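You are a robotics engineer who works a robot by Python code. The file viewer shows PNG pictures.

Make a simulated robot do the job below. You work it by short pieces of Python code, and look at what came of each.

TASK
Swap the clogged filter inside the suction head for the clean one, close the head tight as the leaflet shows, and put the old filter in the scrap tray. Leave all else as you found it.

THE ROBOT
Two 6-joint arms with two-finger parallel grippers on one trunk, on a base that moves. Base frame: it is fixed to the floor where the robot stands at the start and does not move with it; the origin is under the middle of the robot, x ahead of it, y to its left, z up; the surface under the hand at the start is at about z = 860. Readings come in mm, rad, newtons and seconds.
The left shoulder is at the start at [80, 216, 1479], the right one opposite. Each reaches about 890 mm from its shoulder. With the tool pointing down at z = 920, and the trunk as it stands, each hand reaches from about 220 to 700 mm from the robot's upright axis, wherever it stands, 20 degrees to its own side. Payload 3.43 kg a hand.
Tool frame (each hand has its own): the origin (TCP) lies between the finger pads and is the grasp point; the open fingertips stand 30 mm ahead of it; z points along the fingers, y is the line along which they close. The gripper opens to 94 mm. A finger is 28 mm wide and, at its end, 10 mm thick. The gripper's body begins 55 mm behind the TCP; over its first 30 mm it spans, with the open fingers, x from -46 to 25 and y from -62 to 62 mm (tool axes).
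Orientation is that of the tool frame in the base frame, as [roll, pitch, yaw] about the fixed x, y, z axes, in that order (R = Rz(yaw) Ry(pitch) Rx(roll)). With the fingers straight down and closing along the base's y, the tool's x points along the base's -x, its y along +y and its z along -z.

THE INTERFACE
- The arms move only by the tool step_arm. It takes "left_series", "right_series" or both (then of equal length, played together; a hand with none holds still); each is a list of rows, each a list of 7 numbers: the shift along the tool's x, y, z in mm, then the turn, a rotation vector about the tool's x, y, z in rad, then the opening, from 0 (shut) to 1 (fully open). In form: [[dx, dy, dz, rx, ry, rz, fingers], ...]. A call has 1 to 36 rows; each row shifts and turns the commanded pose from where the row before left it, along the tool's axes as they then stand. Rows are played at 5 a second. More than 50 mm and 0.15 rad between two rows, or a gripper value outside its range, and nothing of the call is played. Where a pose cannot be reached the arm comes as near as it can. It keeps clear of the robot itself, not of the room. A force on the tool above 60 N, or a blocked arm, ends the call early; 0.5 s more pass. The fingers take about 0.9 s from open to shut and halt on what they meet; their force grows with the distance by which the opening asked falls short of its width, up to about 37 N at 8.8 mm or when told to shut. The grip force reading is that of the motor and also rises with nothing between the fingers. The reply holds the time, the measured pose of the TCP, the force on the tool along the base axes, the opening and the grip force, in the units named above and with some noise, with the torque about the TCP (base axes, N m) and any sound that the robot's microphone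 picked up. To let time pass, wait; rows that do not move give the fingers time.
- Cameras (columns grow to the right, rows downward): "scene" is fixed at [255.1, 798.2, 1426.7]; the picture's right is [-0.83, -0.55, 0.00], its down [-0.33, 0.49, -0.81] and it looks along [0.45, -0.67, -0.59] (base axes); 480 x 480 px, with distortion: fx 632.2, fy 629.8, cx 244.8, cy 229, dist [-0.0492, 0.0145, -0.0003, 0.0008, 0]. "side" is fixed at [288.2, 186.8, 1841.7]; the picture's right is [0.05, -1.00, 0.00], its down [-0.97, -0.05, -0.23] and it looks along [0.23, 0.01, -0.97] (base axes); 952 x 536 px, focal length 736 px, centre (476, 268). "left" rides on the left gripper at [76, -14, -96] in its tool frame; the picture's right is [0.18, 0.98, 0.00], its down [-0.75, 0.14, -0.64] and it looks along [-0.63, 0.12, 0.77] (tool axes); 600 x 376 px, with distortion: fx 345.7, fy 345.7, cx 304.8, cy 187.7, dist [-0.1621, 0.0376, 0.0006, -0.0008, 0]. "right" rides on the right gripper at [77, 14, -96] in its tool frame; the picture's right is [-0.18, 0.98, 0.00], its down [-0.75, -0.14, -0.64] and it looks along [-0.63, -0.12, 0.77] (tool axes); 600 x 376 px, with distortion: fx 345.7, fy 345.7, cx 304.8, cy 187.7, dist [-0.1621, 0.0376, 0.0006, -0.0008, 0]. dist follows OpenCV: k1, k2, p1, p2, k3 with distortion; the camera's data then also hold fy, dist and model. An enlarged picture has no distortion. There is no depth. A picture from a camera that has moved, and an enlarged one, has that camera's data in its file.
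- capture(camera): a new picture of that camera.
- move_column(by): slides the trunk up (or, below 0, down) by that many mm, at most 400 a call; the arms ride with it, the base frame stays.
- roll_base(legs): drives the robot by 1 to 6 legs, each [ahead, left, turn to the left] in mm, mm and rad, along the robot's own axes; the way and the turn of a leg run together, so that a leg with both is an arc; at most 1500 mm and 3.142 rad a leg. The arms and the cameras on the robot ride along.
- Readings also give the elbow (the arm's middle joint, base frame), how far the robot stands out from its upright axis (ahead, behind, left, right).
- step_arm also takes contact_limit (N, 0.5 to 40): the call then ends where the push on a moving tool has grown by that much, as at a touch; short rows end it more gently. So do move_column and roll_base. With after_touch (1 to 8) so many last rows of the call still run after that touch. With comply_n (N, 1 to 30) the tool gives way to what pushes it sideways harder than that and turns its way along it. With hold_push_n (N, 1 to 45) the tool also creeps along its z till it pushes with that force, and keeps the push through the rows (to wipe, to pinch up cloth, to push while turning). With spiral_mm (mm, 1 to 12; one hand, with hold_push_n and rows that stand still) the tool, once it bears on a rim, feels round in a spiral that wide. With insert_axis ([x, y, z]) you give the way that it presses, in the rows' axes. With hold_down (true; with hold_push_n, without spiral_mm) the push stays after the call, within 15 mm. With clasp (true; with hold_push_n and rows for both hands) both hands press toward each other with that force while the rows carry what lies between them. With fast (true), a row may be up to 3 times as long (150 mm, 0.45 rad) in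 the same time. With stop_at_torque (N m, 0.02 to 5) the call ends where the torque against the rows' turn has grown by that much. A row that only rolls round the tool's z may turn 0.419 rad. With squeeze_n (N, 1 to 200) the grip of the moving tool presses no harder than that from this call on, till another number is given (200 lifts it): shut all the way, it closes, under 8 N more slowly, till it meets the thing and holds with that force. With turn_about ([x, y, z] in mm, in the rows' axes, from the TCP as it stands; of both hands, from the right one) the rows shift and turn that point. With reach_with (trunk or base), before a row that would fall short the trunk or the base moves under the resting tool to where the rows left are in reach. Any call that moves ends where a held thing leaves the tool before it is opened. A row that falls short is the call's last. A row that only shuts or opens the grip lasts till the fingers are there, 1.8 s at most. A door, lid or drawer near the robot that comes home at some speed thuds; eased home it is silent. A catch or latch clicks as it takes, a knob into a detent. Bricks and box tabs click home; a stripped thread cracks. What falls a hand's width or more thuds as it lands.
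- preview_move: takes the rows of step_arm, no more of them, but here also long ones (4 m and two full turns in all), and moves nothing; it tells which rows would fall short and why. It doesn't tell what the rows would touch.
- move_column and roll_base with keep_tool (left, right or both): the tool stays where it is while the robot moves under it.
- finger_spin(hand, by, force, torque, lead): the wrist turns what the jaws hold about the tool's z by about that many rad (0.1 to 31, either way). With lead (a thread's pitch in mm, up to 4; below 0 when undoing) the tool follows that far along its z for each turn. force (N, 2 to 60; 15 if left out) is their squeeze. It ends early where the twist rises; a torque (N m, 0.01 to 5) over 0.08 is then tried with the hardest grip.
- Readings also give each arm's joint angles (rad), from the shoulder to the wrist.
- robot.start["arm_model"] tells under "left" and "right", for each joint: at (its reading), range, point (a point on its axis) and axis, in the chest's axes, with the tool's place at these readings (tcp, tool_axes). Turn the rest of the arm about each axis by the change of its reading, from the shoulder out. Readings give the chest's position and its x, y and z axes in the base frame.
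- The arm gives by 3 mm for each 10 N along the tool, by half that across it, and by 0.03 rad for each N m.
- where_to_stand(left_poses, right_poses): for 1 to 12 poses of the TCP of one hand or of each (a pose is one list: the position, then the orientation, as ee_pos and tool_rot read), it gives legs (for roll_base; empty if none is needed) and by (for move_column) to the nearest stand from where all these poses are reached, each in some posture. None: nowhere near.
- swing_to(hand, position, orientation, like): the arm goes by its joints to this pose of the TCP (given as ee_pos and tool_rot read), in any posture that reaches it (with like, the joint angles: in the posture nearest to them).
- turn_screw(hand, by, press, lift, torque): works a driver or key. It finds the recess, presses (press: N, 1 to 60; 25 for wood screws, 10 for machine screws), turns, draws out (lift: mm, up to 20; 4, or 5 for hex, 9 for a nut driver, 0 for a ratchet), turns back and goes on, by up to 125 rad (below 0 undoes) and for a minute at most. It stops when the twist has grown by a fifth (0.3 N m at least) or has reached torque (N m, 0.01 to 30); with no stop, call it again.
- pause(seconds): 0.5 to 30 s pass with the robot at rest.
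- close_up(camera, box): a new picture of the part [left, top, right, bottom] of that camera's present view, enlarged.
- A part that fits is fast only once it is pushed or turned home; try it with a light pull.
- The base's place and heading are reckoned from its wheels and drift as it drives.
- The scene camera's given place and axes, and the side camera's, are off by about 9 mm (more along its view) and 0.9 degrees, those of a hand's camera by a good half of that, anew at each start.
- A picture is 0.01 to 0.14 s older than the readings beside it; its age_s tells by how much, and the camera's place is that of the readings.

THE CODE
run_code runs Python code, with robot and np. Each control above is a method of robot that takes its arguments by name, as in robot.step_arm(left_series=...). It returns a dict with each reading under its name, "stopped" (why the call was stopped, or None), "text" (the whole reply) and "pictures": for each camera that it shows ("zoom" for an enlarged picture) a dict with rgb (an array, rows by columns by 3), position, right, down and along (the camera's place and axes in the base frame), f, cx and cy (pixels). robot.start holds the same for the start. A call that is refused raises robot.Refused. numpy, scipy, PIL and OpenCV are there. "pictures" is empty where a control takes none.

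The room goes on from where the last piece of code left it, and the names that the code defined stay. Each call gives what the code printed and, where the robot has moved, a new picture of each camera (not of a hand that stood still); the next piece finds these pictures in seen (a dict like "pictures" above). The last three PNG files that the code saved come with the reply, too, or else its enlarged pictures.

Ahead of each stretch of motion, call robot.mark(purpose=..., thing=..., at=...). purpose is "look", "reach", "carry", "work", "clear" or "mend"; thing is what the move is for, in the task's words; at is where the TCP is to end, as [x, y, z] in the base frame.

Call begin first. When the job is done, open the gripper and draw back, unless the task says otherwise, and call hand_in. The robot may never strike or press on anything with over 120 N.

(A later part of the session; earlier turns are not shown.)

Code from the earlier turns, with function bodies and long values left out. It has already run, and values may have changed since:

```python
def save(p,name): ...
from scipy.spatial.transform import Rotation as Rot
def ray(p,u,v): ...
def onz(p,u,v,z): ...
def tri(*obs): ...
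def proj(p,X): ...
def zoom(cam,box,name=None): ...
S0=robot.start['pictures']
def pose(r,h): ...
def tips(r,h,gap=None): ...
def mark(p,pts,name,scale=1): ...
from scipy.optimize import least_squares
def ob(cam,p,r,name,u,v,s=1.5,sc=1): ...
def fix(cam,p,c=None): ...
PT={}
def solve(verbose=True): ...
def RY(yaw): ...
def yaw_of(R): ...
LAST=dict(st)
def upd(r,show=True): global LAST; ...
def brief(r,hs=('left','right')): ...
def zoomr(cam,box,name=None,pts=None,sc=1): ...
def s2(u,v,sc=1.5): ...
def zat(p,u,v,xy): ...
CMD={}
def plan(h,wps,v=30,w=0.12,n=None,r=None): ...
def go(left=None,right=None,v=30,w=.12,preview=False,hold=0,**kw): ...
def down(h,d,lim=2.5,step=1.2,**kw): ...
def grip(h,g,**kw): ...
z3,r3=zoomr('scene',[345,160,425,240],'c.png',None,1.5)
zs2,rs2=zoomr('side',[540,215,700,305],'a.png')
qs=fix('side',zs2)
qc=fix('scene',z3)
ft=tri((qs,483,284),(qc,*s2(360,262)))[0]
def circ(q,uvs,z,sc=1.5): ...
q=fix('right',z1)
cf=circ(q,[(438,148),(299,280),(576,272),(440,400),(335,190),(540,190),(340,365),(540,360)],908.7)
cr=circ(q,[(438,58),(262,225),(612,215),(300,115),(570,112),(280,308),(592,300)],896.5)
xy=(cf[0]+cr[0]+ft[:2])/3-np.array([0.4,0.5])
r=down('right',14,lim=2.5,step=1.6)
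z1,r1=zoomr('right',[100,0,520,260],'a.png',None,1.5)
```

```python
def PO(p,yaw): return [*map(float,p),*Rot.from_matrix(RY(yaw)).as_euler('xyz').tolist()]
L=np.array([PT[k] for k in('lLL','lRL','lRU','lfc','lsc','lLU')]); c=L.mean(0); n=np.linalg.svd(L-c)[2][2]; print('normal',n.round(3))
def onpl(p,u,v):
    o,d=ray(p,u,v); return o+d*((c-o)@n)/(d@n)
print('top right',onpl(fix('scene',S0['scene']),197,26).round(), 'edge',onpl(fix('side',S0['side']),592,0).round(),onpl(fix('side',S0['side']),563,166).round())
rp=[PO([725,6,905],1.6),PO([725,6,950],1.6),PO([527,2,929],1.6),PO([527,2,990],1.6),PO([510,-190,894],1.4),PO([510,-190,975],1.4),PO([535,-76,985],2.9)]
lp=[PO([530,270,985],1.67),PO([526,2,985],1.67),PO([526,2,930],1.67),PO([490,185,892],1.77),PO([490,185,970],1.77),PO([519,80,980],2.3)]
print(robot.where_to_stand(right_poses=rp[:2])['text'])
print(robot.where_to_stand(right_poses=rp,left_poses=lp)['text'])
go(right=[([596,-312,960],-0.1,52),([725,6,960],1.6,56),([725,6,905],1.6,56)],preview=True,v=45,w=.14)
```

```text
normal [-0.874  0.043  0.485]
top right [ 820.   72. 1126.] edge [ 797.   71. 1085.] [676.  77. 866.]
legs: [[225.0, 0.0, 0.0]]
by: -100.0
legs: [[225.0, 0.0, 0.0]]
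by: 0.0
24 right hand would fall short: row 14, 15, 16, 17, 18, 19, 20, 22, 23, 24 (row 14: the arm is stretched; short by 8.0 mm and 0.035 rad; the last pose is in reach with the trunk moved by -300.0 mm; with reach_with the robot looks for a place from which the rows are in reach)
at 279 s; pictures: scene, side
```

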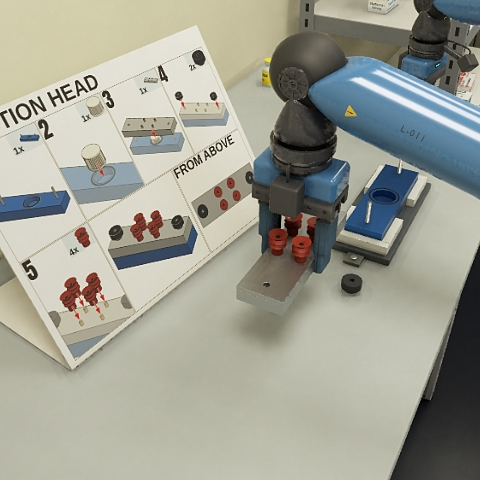

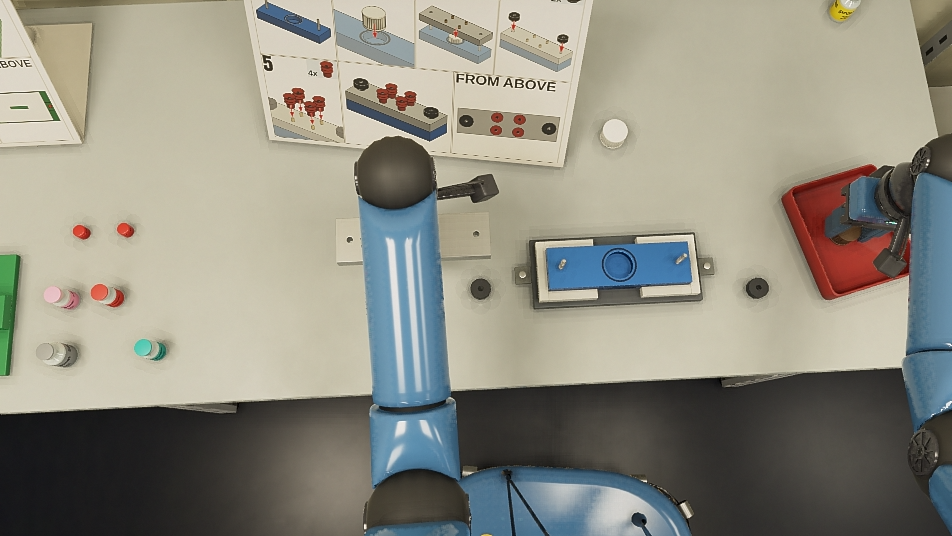

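```python
AM=robot.start['arm_model']
def fk(h,q):
    m=AM[h]; T=np.eye(4)
    for i in range(7):
        a=np.array(m['axis'][i],float)
        if not a.any(): continue
        R=Rot.from_rotvec(a/np.linalg.norm(a)*(q[i]-m['at'][i])).as_matrix(); p=np.array(m['point'][i]); M=np.eye(4);M[:3,:3]=R;M[:3,3]=p-R@p; T=T@M
    return T[:3,:3]@m['tcp']+T[:3,3], T[:3,:3]@np.array(m['tool_axes']).T
def ik(h,po,base=(0,0,0,0)):
    Rb=Rot.from_euler('z',base[2]).as_matrix(); P=Rb.T@(np.array(po[:3])-[base[0],base[1],1478.7+base[3]]); R=Rb.T@Rot.from_euler('xyz',po[3:]).as_matrix()
    q0=np.array([0,.4,0,1.3,0,-1.7,(1 if h=='left' else -1)*yaw_of(R)%(2*np.pi) if h=='left' else -(yaw_of(R)%(2*np.pi))])
    def e(q):
        p,r=fk(h,q); return np.r_[p-P,300*Rot.from_matrix(r.T@R).as_rotvec(),q[2]]
    s=least_squares(e,q0); return s.x,np.linalg.norm(s.fun)
print(fk('right',LAST['right_joint angles'])[0]+[0,0,1478.7],LAST['right_ee_pos'])
for base in [(135,0,0,0),(150,0,0,0),(110,60,0,0)]:
    print(base)
    for h,ps in(('right',rp),('left',lp)):
        for po in ps:
            q,e=ik(h,po,base); print('  ',h,po[:3],q[[0,1,3,5,6]].round(2),round(e,1))
```

```text
[ 596.22130429 -312.23131324  908.38338285] [597.7, -312.2, 906.4]
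(135, 0, 0, 0)
   right [725.0, 6.0, 905.0] [-0.41  0.68  0.66 -1.34 -1.19] 0.0
   right [725.0, 6.0, 950.0] [-0.41  0.62  0.91 -1.53 -1.19] 0.0
   right [527.0, 2.0, 929.0] [-0.61  0.07  1.66 -1.73 -0.99] 0.0
   right [527.0, 2.0, 990.0] [-0.61  0.09  1.83 -1.92 -0.99] 0.0
   right [510.0, -190.0, 894.0] [-0.09 -0.16  1.8  -1.64 -1.31] 0.0
   right [510.0, -190.0, 975.0] [-0.09 -0.15  2.04 -1.89 -1.31] 0.0
   right [535.0, -76.0, 985.0] [-0.41  0.    1.92 -1.92 -2.49] 0.0
   left [530.0, 270.0, 985.0] [ 0.17 -0.08  2.   -1.92  1.5 ] 0.0
   left [526.0, 2.0, 985.0] [-0.6   0.08  1.83 -1.91  2.27] 0.0
   left [526.0, 2.0, 930.0] [-0.6   0.06  1.68 -1.74  2.27] 0.0
   left [490.0, 185.0, 892.0] [-0.11 -0.22  1.84 -1.62  1.88] 0.0
   left [490.0, 185.0, 970.0] [-0.11 -0.2   2.08 -1.87  1.88] 0.0
   left [519.0, 80.0, 980.0] [-0.42 -0.04  1.95 -1.91  2.72] 0.0
(150, 0, 0, 0)
   right [725.0, 6.0, 905.0] [-0.42  0.6   0.79 -1.4  -1.18] 0.0
   right [725.0, 6.0, 950.0] [-0.42  0.56  1.   -1.57 -1.18] 0.0
   right [527.0, 2.0, 929.0] [-0.63  0.03  1.7  -1.74 -0.97] 0.0
   right [527.0, 2.0, 990.0] [-0.63  0.06  1.87 -1.93 -0.97] 0.0
   right [510.0, -190.0, 894.0] [-0.09 -0.21  1.84 -1.63 -1.31] 0.0
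   right [510.0, -190.0, 975.0] [-0.09 -0.19  2.08 -1.89 -1.31] 0.0
   right [535.0, -76.0, 985.0] [-0.43 -0.03  1.96 -1.92 -2.47] 0.0
   left [530.0, 270.0, 985.0] [ 0.18 -0.12  2.04 -1.92  1.49] 0.0
   left [526.0, 2.0, 985.0] [-0.62  0.05  1.87 -1.91  2.29] 0.0
   left [526.0, 2.0, 930.0] [-0.62  0.02  1.72 -1.74  2.29] 0.0
   left [490.0, 185.0, 892.0] [-0.12 -0.26  1.88 -1.62  1.89] 0.0
   left [490.0, 185.0, 970.0] [-0.12 -0.25  2.11 -1.86  1.89] 0.0
   left [519.0, 80.0, 980.0] [-0.44 -0.08  1.99 -1.91  2.74] 0.0
(110, 60, 0, 0)
   right [725.0, 6.0, 905.0] [-0.29  0.7   0.62 -1.32 -1.31] 0.0
   right [725.0, 6.0, 950.0] [-0.29  0.63  0.89 -1.52 -1.31] 0.0
   right [527.0, 2.0, 929.0] [-0.44  0.04  1.69 -1.74 -1.16] 0.0
   right [527.0, 2.0, 990.0] [-0.44  0.07  1.86 -1.92 -1.16] 0.0
   right [510.0, -190.0, 894.0] [ 0.11 -0.09  1.73 -1.64 -1.51] 0.0
   right [510.0, -190.0, 975.0] [ 0.11 -0.08  1.97 -1.89 -1.51] 0.0
   right [535.0, -76.0, 985.0] [-0.23  0.02  1.9  -1.92 -2.67] 0.0
   left [530.0, 270.0, 985.0] [-0.02 -0.02  1.94 -1.92  1.69] 0.0
   left [526.0, 2.0, 985.0] [-0.68  0.23  1.63 -1.86  2.35] 0.0
   left [526.0, 2.0, 930.0] [-0.68  0.22  1.48 -1.69  2.35] 0.0
   left [490.0, 185.0, 892.0] [-0.29 -0.12  1.75 -1.63  2.06] 0.0
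   left [490.0, 185.0, 970.0] [-0.29 -0.1   1.98 -1.88  2.06] 0.0
   left [519.0, 80.0, 980.0] [-0.54  0.09  1.8  -1.89  2.84] 0.0
at 279 s; pictures: none, as the robot has not moved
```

```python
robot.mark(purpose='clear',thing='clogged filter in the scrap tray',at=[590.,-250.,975.])
grip('right',52)
r=go(right=[([596,-312,938],-0.1,52),([590,-250,975],0.4,56)],v=25,w=.13,squeeze_n=200)
zb0=zoom('side',[400,400,760,536])
robot.mark(purpose='reach',thing='clean filter',at=[725.,6.,905.])
r=robot.roll_base(legs=[[135,0,0]],keep_tool='left'); upd(r)
```

```text
right [ 596.4 -310.7  906.1] yaw -0.101 tilt [0.001 0.002] F [0.2, 0.5, 0.4] T [0.0, 0.04, 0.03] gap 52.2 grip 0.2
clock 279.6 stopped None
right [ 588.7 -248.7  975.1] yaw 0.403 tilt [-0.     0.004] F [-0.7, 1.0, 0.3] T [-0.03, -0.01, -0.01] gap 54.9 grip 0.1
clock 281.6 stopped None
clock: 285.4
left_ee_pos: [528.8, 271.2, 984.9]
left_tool_rot: [-3.137, -0.001, -1.476]
left_ft_force: [0.3, 0.1, -5.2]
left_wrist_torque: [-0.02, -0.04, -0.01]
left_finger_gap: 56.0
left_gripper_force: 37.0
left_joint angles: [0.175, -0.079, 0.0, 2.005, 0.002, -1.922, 1.492]
left_elbow: [222.0, 217.2, 1114.6]
right_ee_pos: [722.9, -249.2, 976.4]
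right_tool_rot: [3.141, -0.006, -2.744]
right_ft_force: [-1.0, 0.5, -1.3]
right_wrist_torque: [0.0, -0.01, 0.04]
right_finger_gap: 54.9
right_gripper_force: 0.0
right_joint angles: [0.065, 0.454, 0.0, 1.272, 0.0, -1.73, -0.466]
right_elbow: [405.4, -228.2, 1169.7]
trunk travel left (down, up): [-810.0, 30.0]
robot x, y, heading: [132.4, 0.6, -0.0]
stands out: [639.0, 363.0, 319.0, 304.0]
chest position: [134.6, 0.2, 1478.6]
chest axes: [[1.0, -0.0016, -0.001], [0.0016, 1.0, -0.0003], [0.001, 0.0003, 1.0]]
at 285 s; pictures: scene, right, side, 121_zoom.png
```

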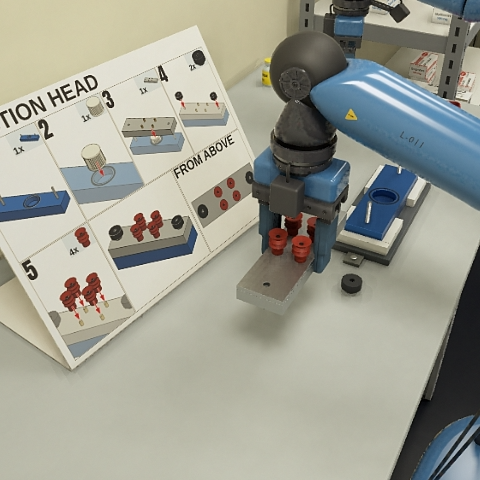

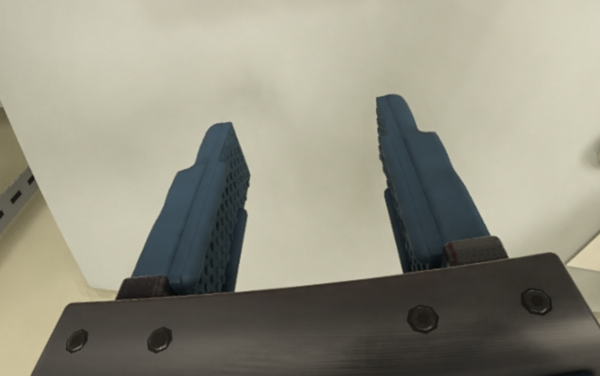

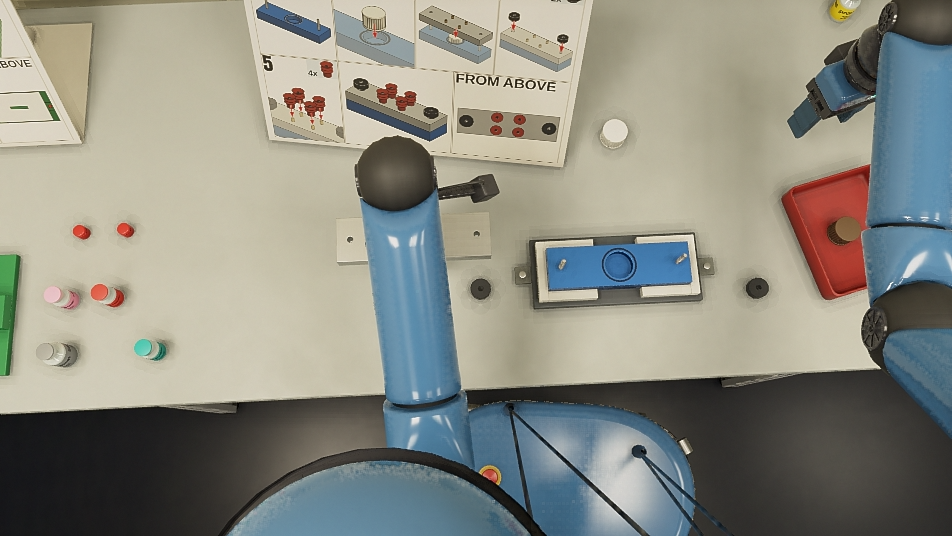

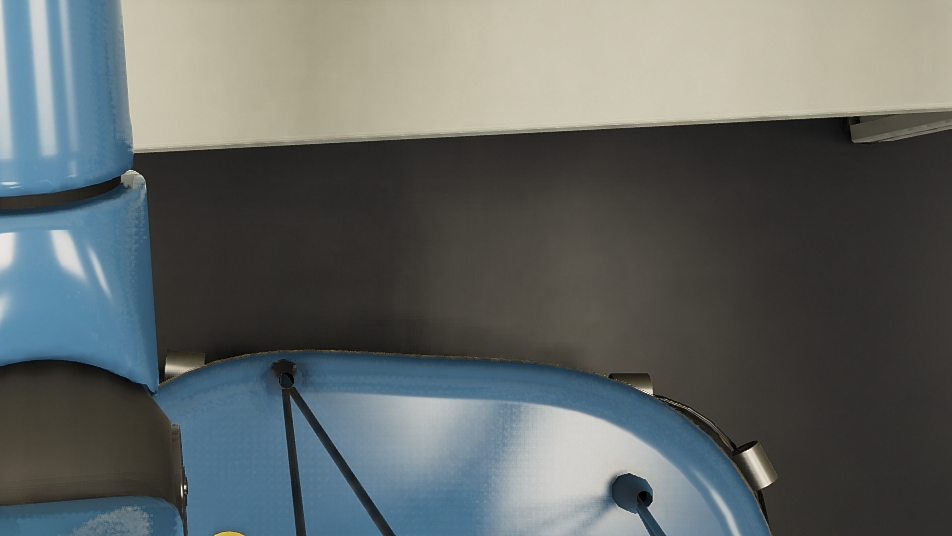

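```python
CMD['right']=(np.array([723.3,-249.6,976.0]),RY(0.398)); CMD['left']=(np.array([528.6,271.0,985.5]),Rot.from_rotvec([-0.001,-0.003,0]).as_matrix()@RY(1.666))
wp=[([724,-90,968],1.35,56),([724.5,2,942],1.6,56)]
go(right=wp,preview=True)
r=go(right=wp,hold=1)
z1,r1=zoomr('right',[190,40,430,190],'a.png',None,1.5)
z2,r2=zoomr('scene',[225,60,345,200],'c.png',None,1.5)
print((proj(fix('right',z1),PT['filt'])+.5)*1.5-.5)
```

```text
15 every row is in reach
right [722.7   2.1 941.1] yaw 1.598 tilt [-0.004  0.007] F [-0.9, -0.2, -0.5] T [-0.01, -0.01, 0.02] gap 54.9 grip 0.1
clock 288.9 stopped None
[429.35393936 287.34208591]
at 289 s; pictures: scene, right, side, a.png, c.png
```

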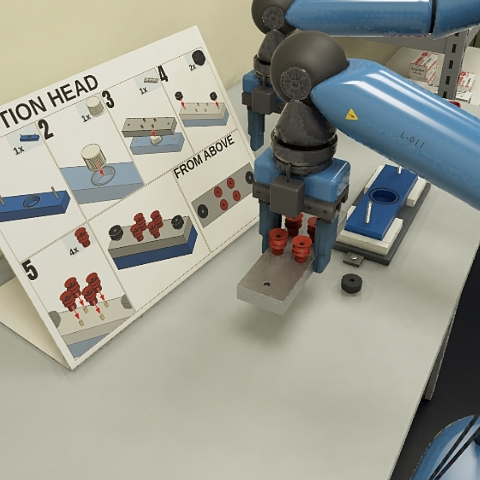

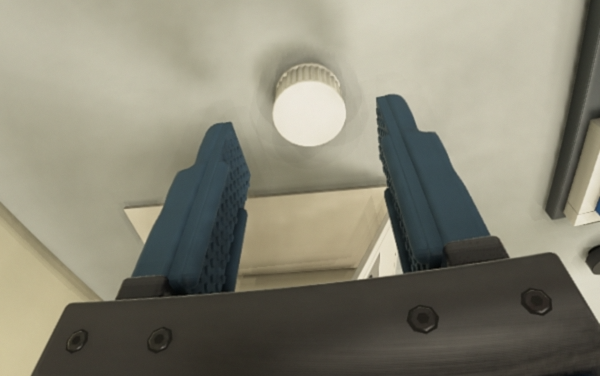

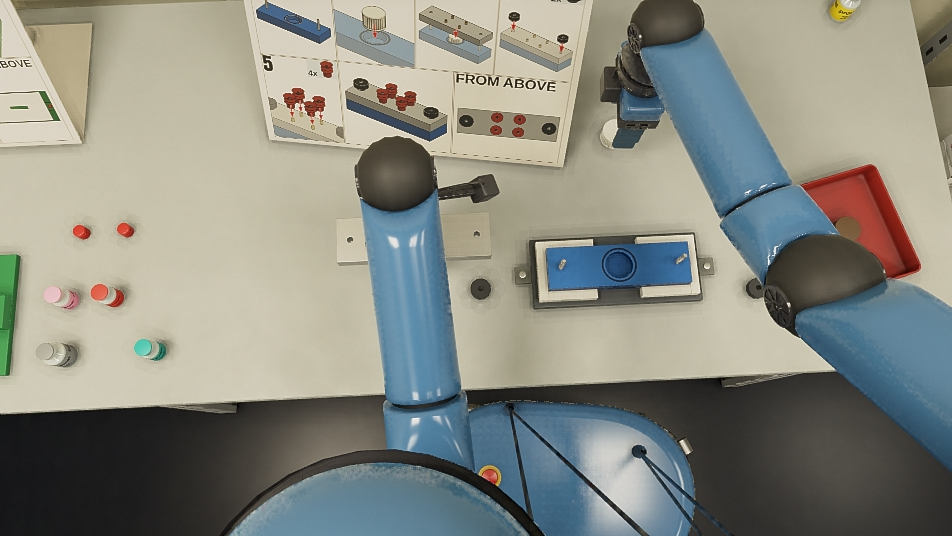

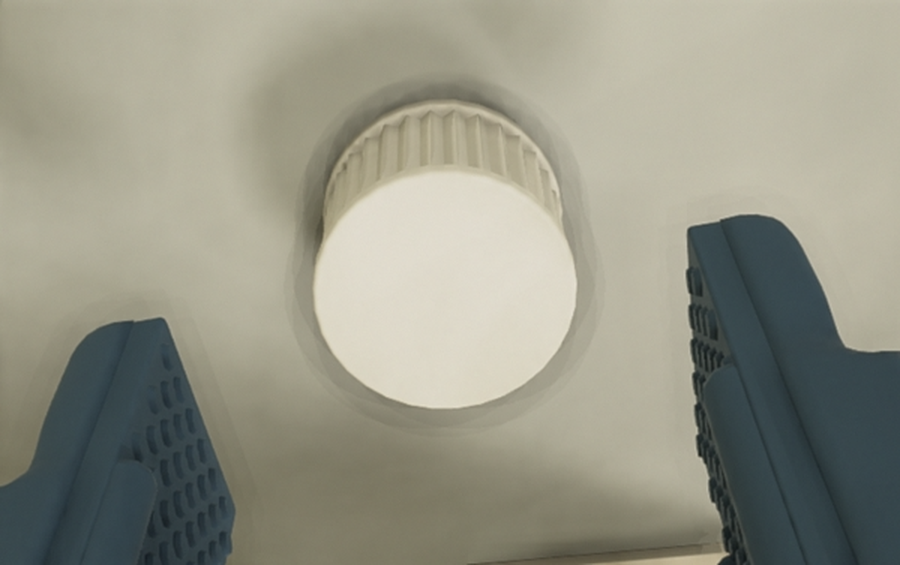

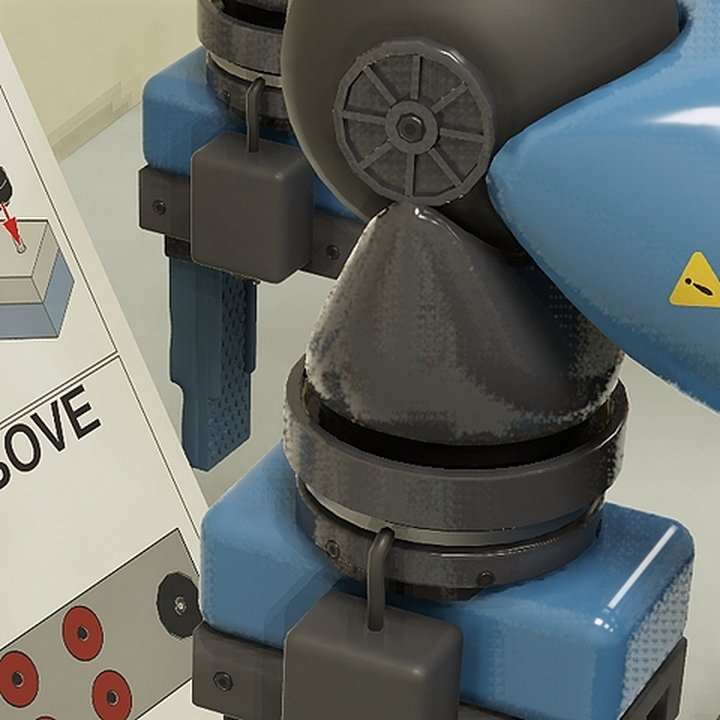

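```python
q=fix('right',z1)
cf=circ(q,[(445,164),(314,290),(577,285),(445,409),(352,200),(540,200),(352,373),(540,372)],884.3); print(cf)
cb=circ(q,[(445,100),(360,133),(530,135),(328,185),(560,190)],861); print(cb)
xy=cf[0]+np.array([0.8,0.0])
r=go(right=[([*xy,905.8],1.6,48)],v=14,contact_limit=8,hold=1)
z1,r1=zoomr('right',[190,60,430,210],'a.png',None,1.5)
```

```text
(array([723.02,   7.95]), 17.6)
(array([723.19,   7.91]), 17.45)
right [723.4   8.4 905.3] yaw 1.598 tilt [-0.     0.006] F [0.1, -0.4, 0.3] T [-0.04, -0.02, -0.01] gap 48.1 grip 0.0
clock 290.9 stopped None
at 291 s; pictures: scene, right, side, a.png
```

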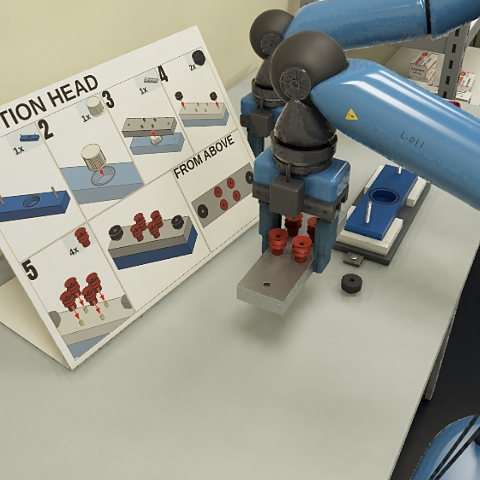

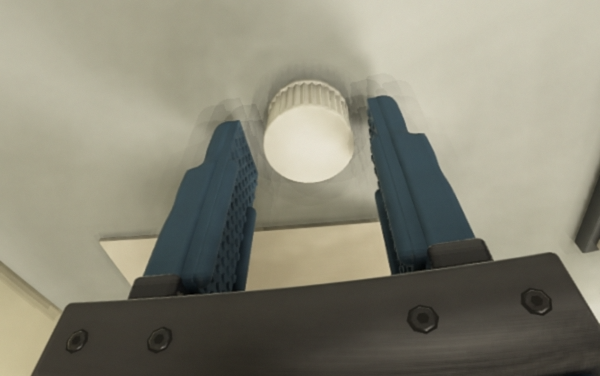

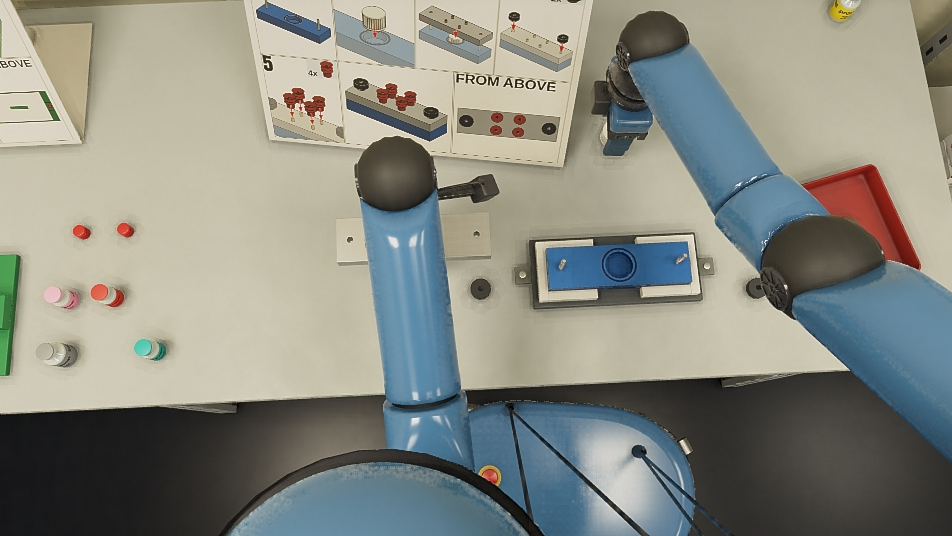

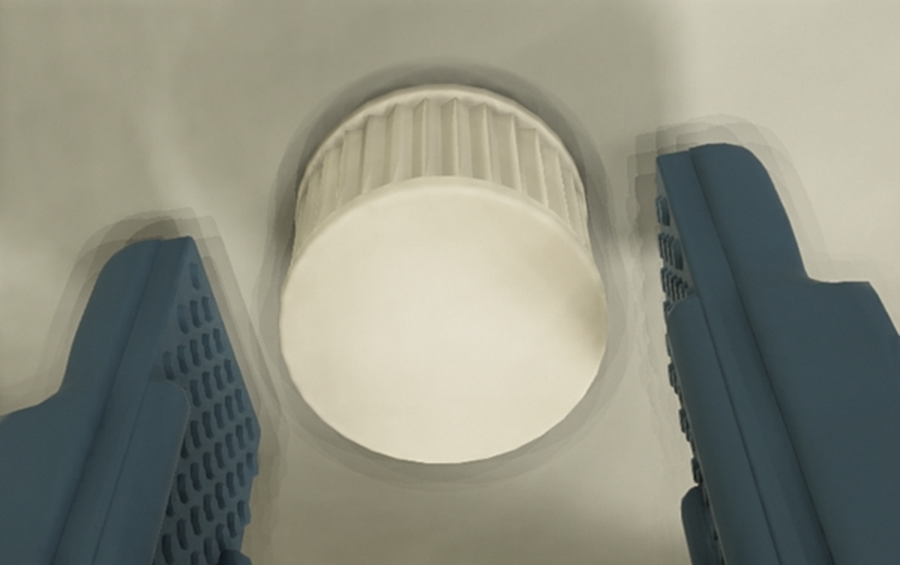

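```python
r=grip('right',0,squeeze_n=12)
robot.mark(purpose='carry',thing='clean filter',at=[526.,4.,930.])
p=CMD['right'][0]
r=go(right=[([p[0]-4,p[1],935],1.6,0),([620,6,962],1.6,0),([526.2,3.6,950],1.6,0)],v=28,hold=2)
z1,r1=zoomr('right',[190,40,430,190],'a.png',None,1.5)
z2,r2=zoomr('scene',[345,150,425,230],'c.png',None,1.5)
```

```text
right [723.4   8.1 905.4] yaw 1.598 tilt [-0.002  0.008] F [0.2, 0.6, 0.5] T [0.02, -0.01, -0.01] gap 34.0 grip 9.3
clock 292.3 stopped None
right [526.2   3.8 950.4] yaw 1.598 tilt [-0.002  0.008] F [0.3, 0.8, 0.1] T [0.01, 0.01, -0.01] gap 34.0 grip 10.3
clock 295.2 stopped None
at 295 s; pictures: scene, right, side, a.png, c.png
```

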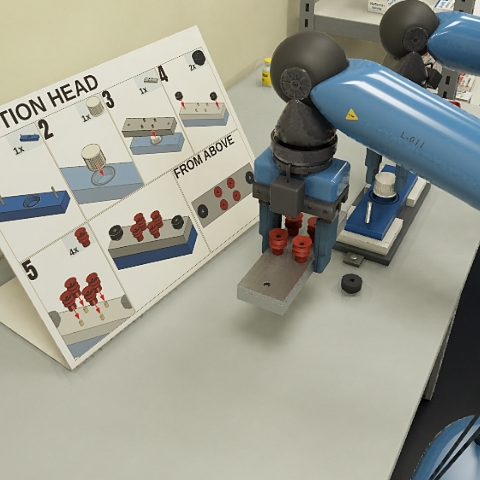

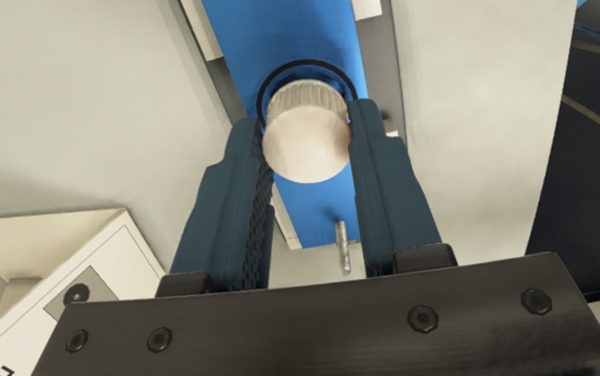

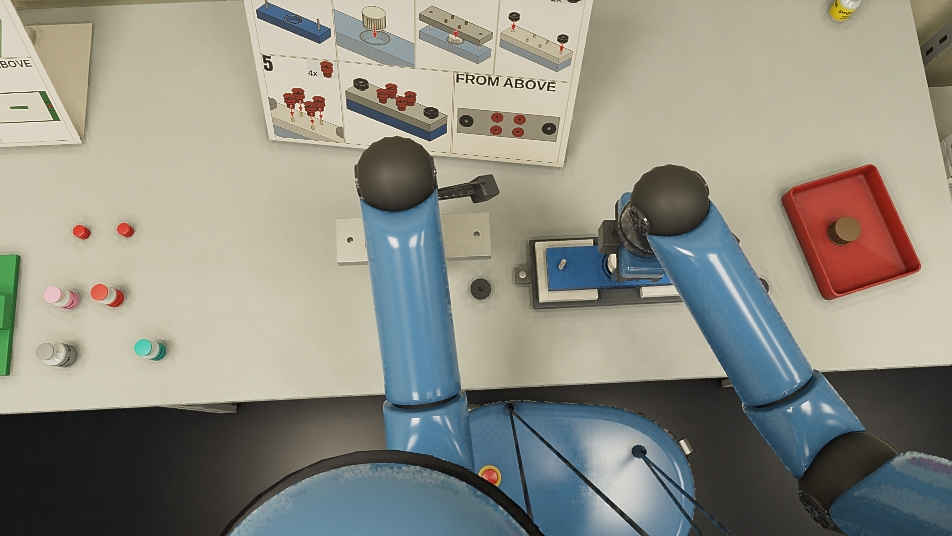

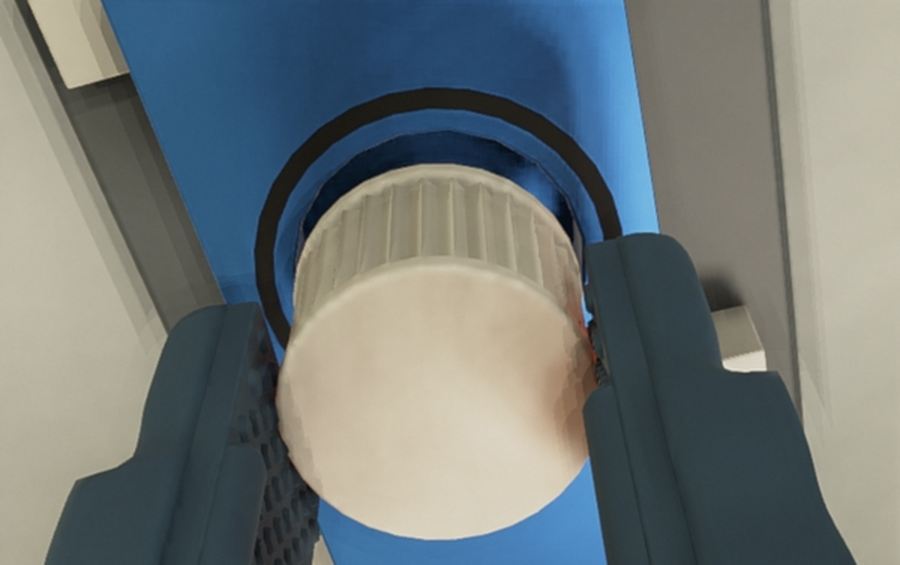

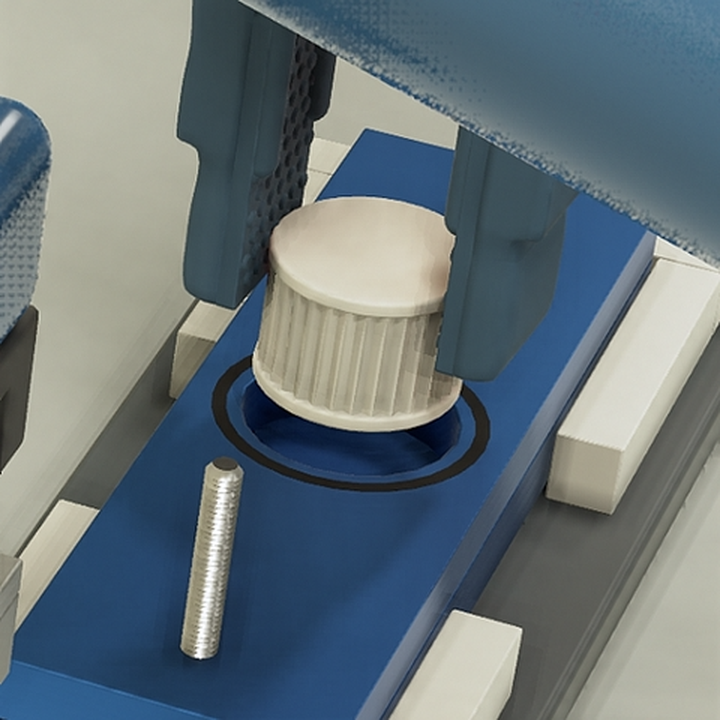

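```python
q=fix('right',z1)
ring=circ(q,[(438,87),(255,265),(618,225),(300,147),(570,142),(272,325),(365,103),(510,101)],896.4); print('ring',ring)
zt=950.4-21.2
print('top',circ(q,[(440,256),(278,400),(440,540),(330,296),(550,296),(330,503),(550,500)],zt))
print('bot',circ(q,[(440,164),(345,197),(535,199),(300,260),(578,262)],zt-23.3))
q=fix('scene',z2)
print('ring',circ(q,[(212,400),(490,432),(375,490),(270,466),(455,474),(230,368)],896.4))
print('top',circ(q,[(270,245),(360,196),(385,316),(305,298),(430,210),(305,207)],zt))
print('bot',circ(q,[(252,370),(368,432),(290,414),(440,418)],zt-24.2))
```

```text
ring (array([525.09,   4.26]), 23.16)
top (array([524.8 ,   3.96]), 17.5)
bot (array([524.93,   3.77]), 17.38)
ring (array([527.74,   1.42]), 23.41)
top (array([526.16,   3.23]), 19.01)
bot (array([527.35,   3.04]), 17.54)
at 295 s; pictures: none, as the robot has not moved
```

```python
r=down('right',24,lim=4,step=2)
z1,r1=zoomr('right',[190,40,430,190],'a.png',None,1.5)
z2,r2=zoomr('scene',[345,150,425,230],'c.png',None,1.5)
```

```text
right [525.2   4.5 931. ] yaw 1.598 tilt [-0.002  0.008] F [-1.1, -0.5, 1.6] T [0.01, -0.01, 0.0] gap 34.0 grip 10.5
clock 298.1 stopped stopped in row 12 (right hand): the force on the tool changed by as much as was asked; the commanded pose now lies on the row's line, as far along as the tool got
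at 298 s; pictures: scene, right, side, a.png, c.png
```

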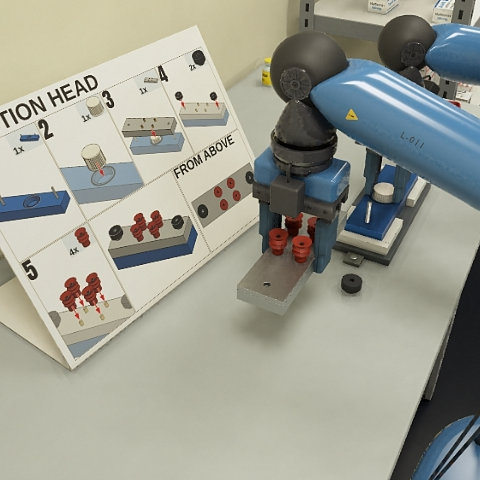

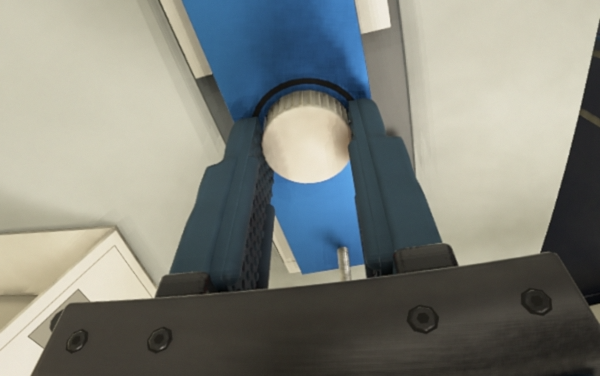

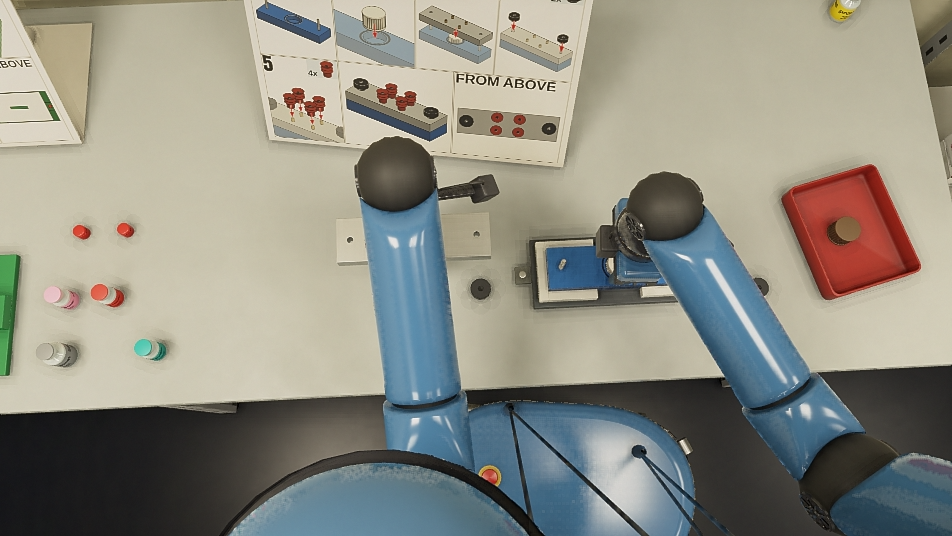

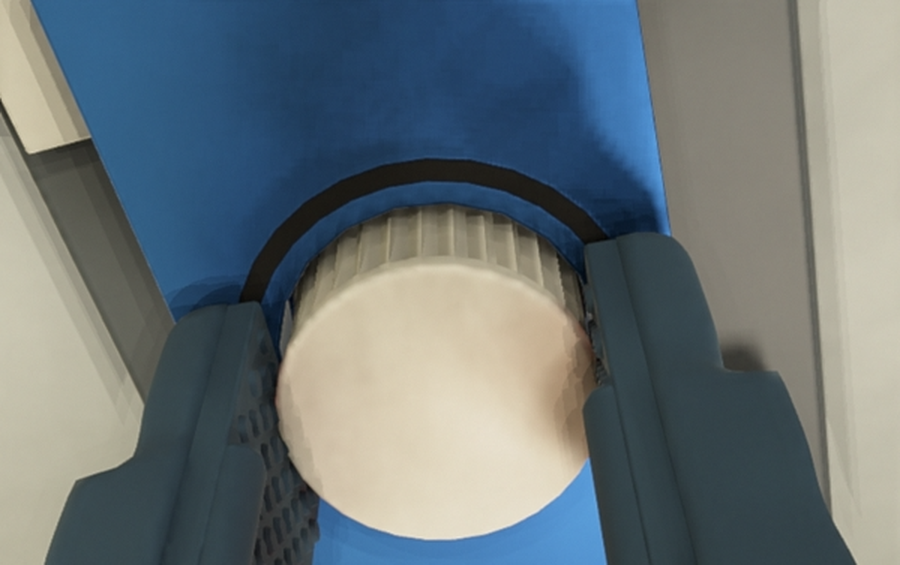

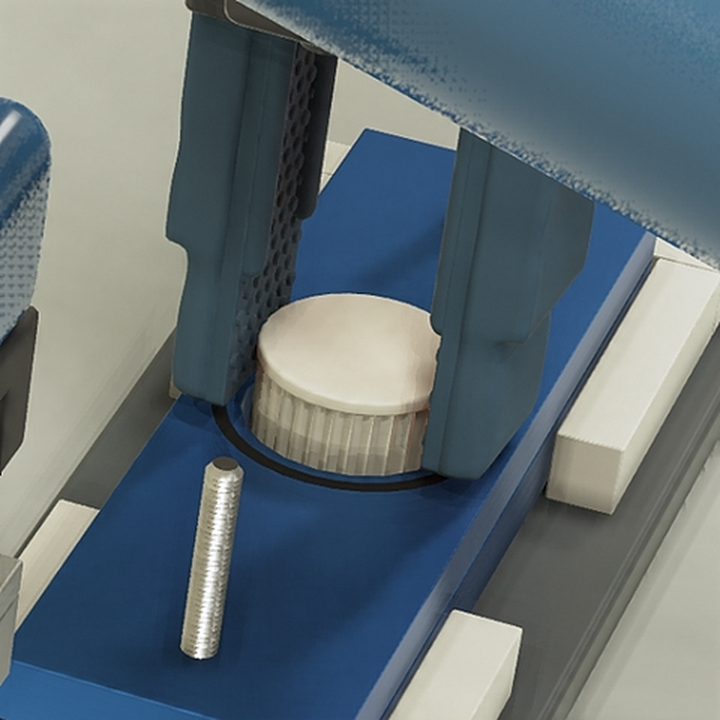

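```python
robot.mark(purpose='clear',thing='clean filter',at=[509.,-188.,945.])
grip('right',48)
p=CMD['right'][0]
r=go(right=[([p[0],p[1],962],1.6,48),([520,-50,982],1.55,46),([512,-150,975],1.43,44),([509.5,-188,945],1.405,44)],v=30,squeeze_n=200,hold=1)
zs2,rs2=zoomr('side',[540,215,700,305],'b.png')
z2,r2=zoomr('scene',[345,160,425,240],'c.png',None,1.5)
zRn,rRn=zoomr('right',[190,20,430,170],'a.png',None,1.5)
```

```text
right [525.2   4.4 931. ] yaw 1.598 tilt [-0.002  0.008] F [0.7, -0.6, -0.2] T [0.04, 0.01, 0.0] gap 47.6 grip 0.0
clock 298.9 stopped None
right [ 509.4 -186.9  946. ] yaw 1.409 tilt [0.007 0.006] F [0.5, -0.1, 0.2] T [0.01, -0.03, -0.01] gap 44.7 grip 0.0
clock 301.6 stopped None
at 302 s; pictures: scene, right, side, b.png, c.png, a.png
```

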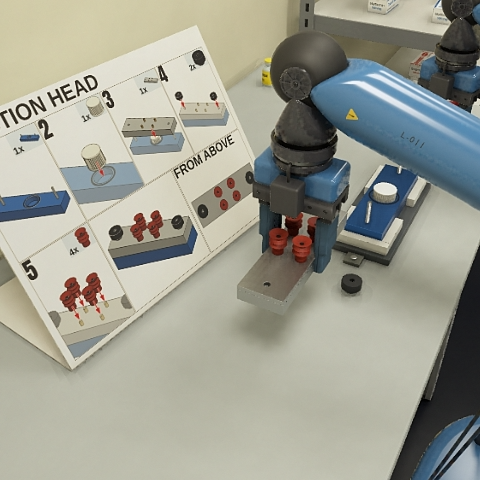

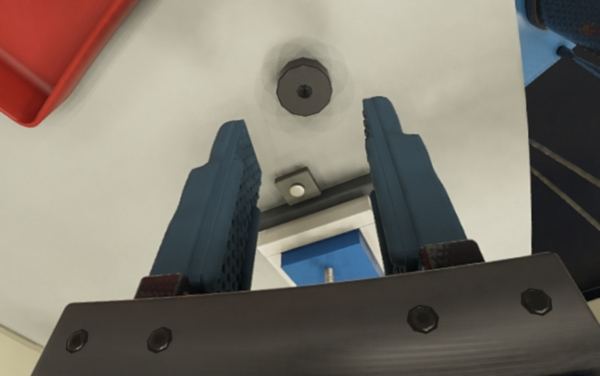

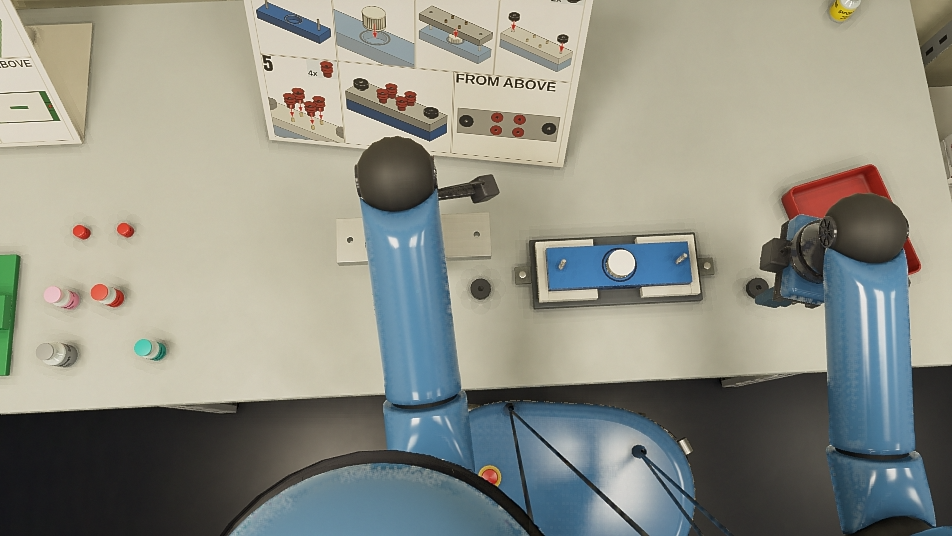

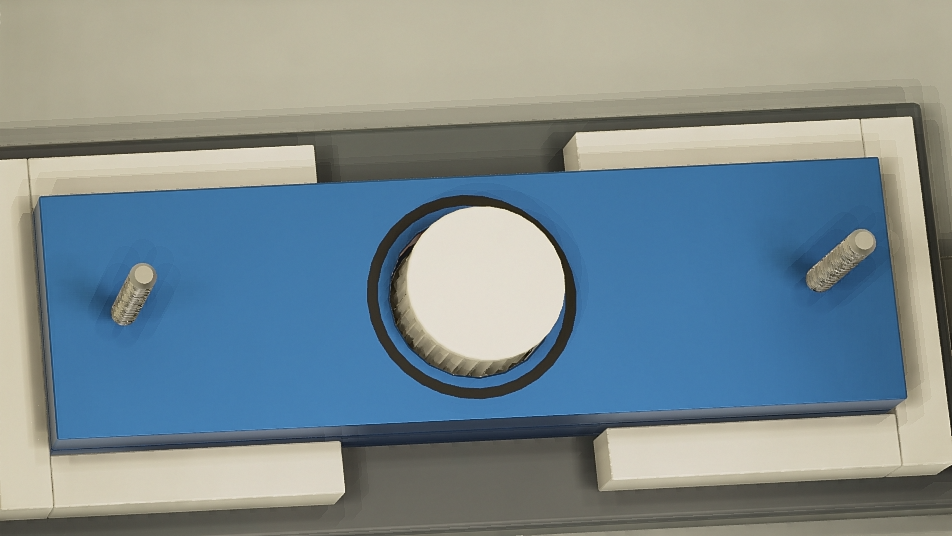

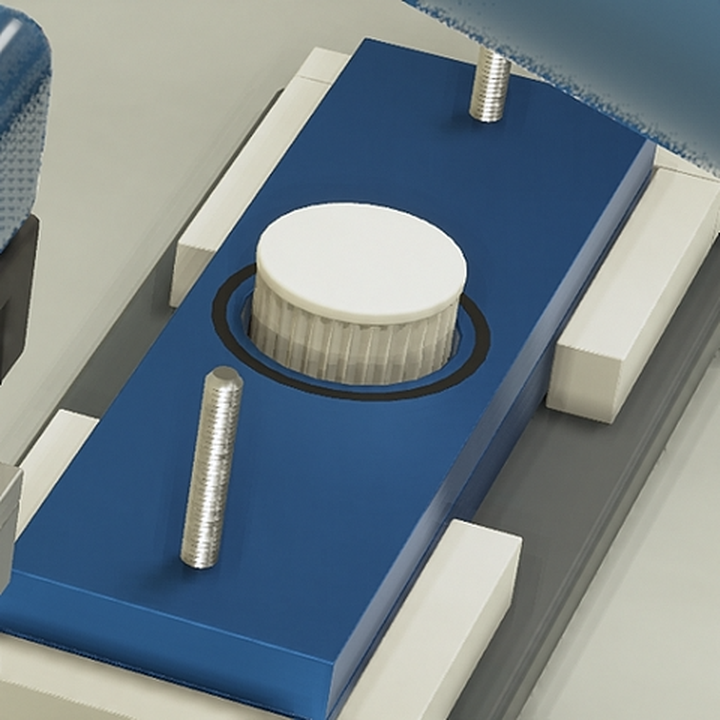

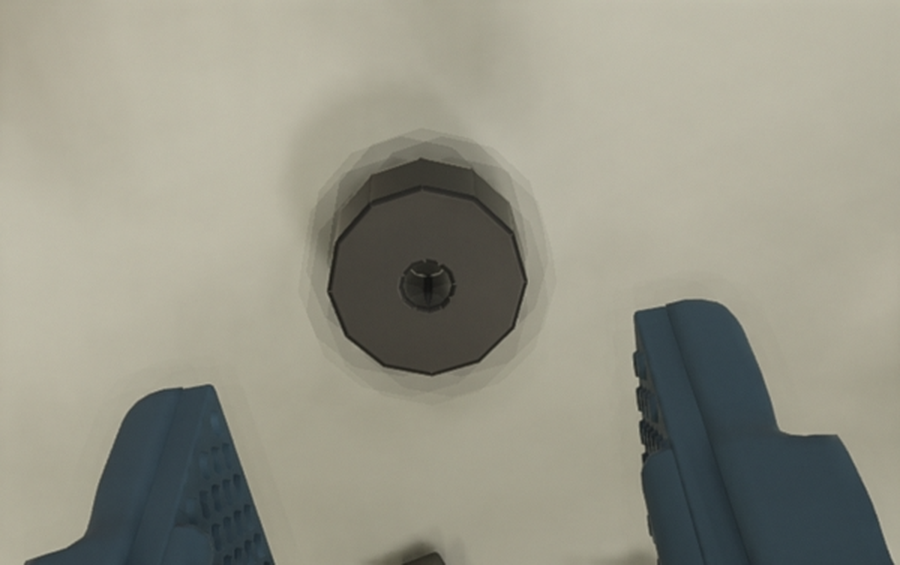

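```python
robot.mark(purpose='carry',thing='top plate of the suction head',at=[524.6,4.1,930.5])
wp=[([526,60,984],1.669,0),([524.2,4.2,974],1.669,0)]
go(left=wp,preview=True)
r=go(left=wp,v=28,hold=2)
zs2,rs2=zoomr('side',[500,200,730,330],'b.png')
z2,r2=zoomr('scene',[335,140,425,230],'c.png',None,1.5)
z1,r1=zoomr('left',[120,0,500,240],'a.png',None,1.5)
```

```text
13 every row is in reach
left [523.8   4.9 971.5] yaw 1.668 tilt [-0.001 -0.005] F [-0.5, -0.2, -5.0] T [-0.01, -0.02, -0.01] gap 56.0 grip 36.6
clock 304.6 stopped None
at 305 s; pictures: scene, left, side, b.png, c.png, a.png
```

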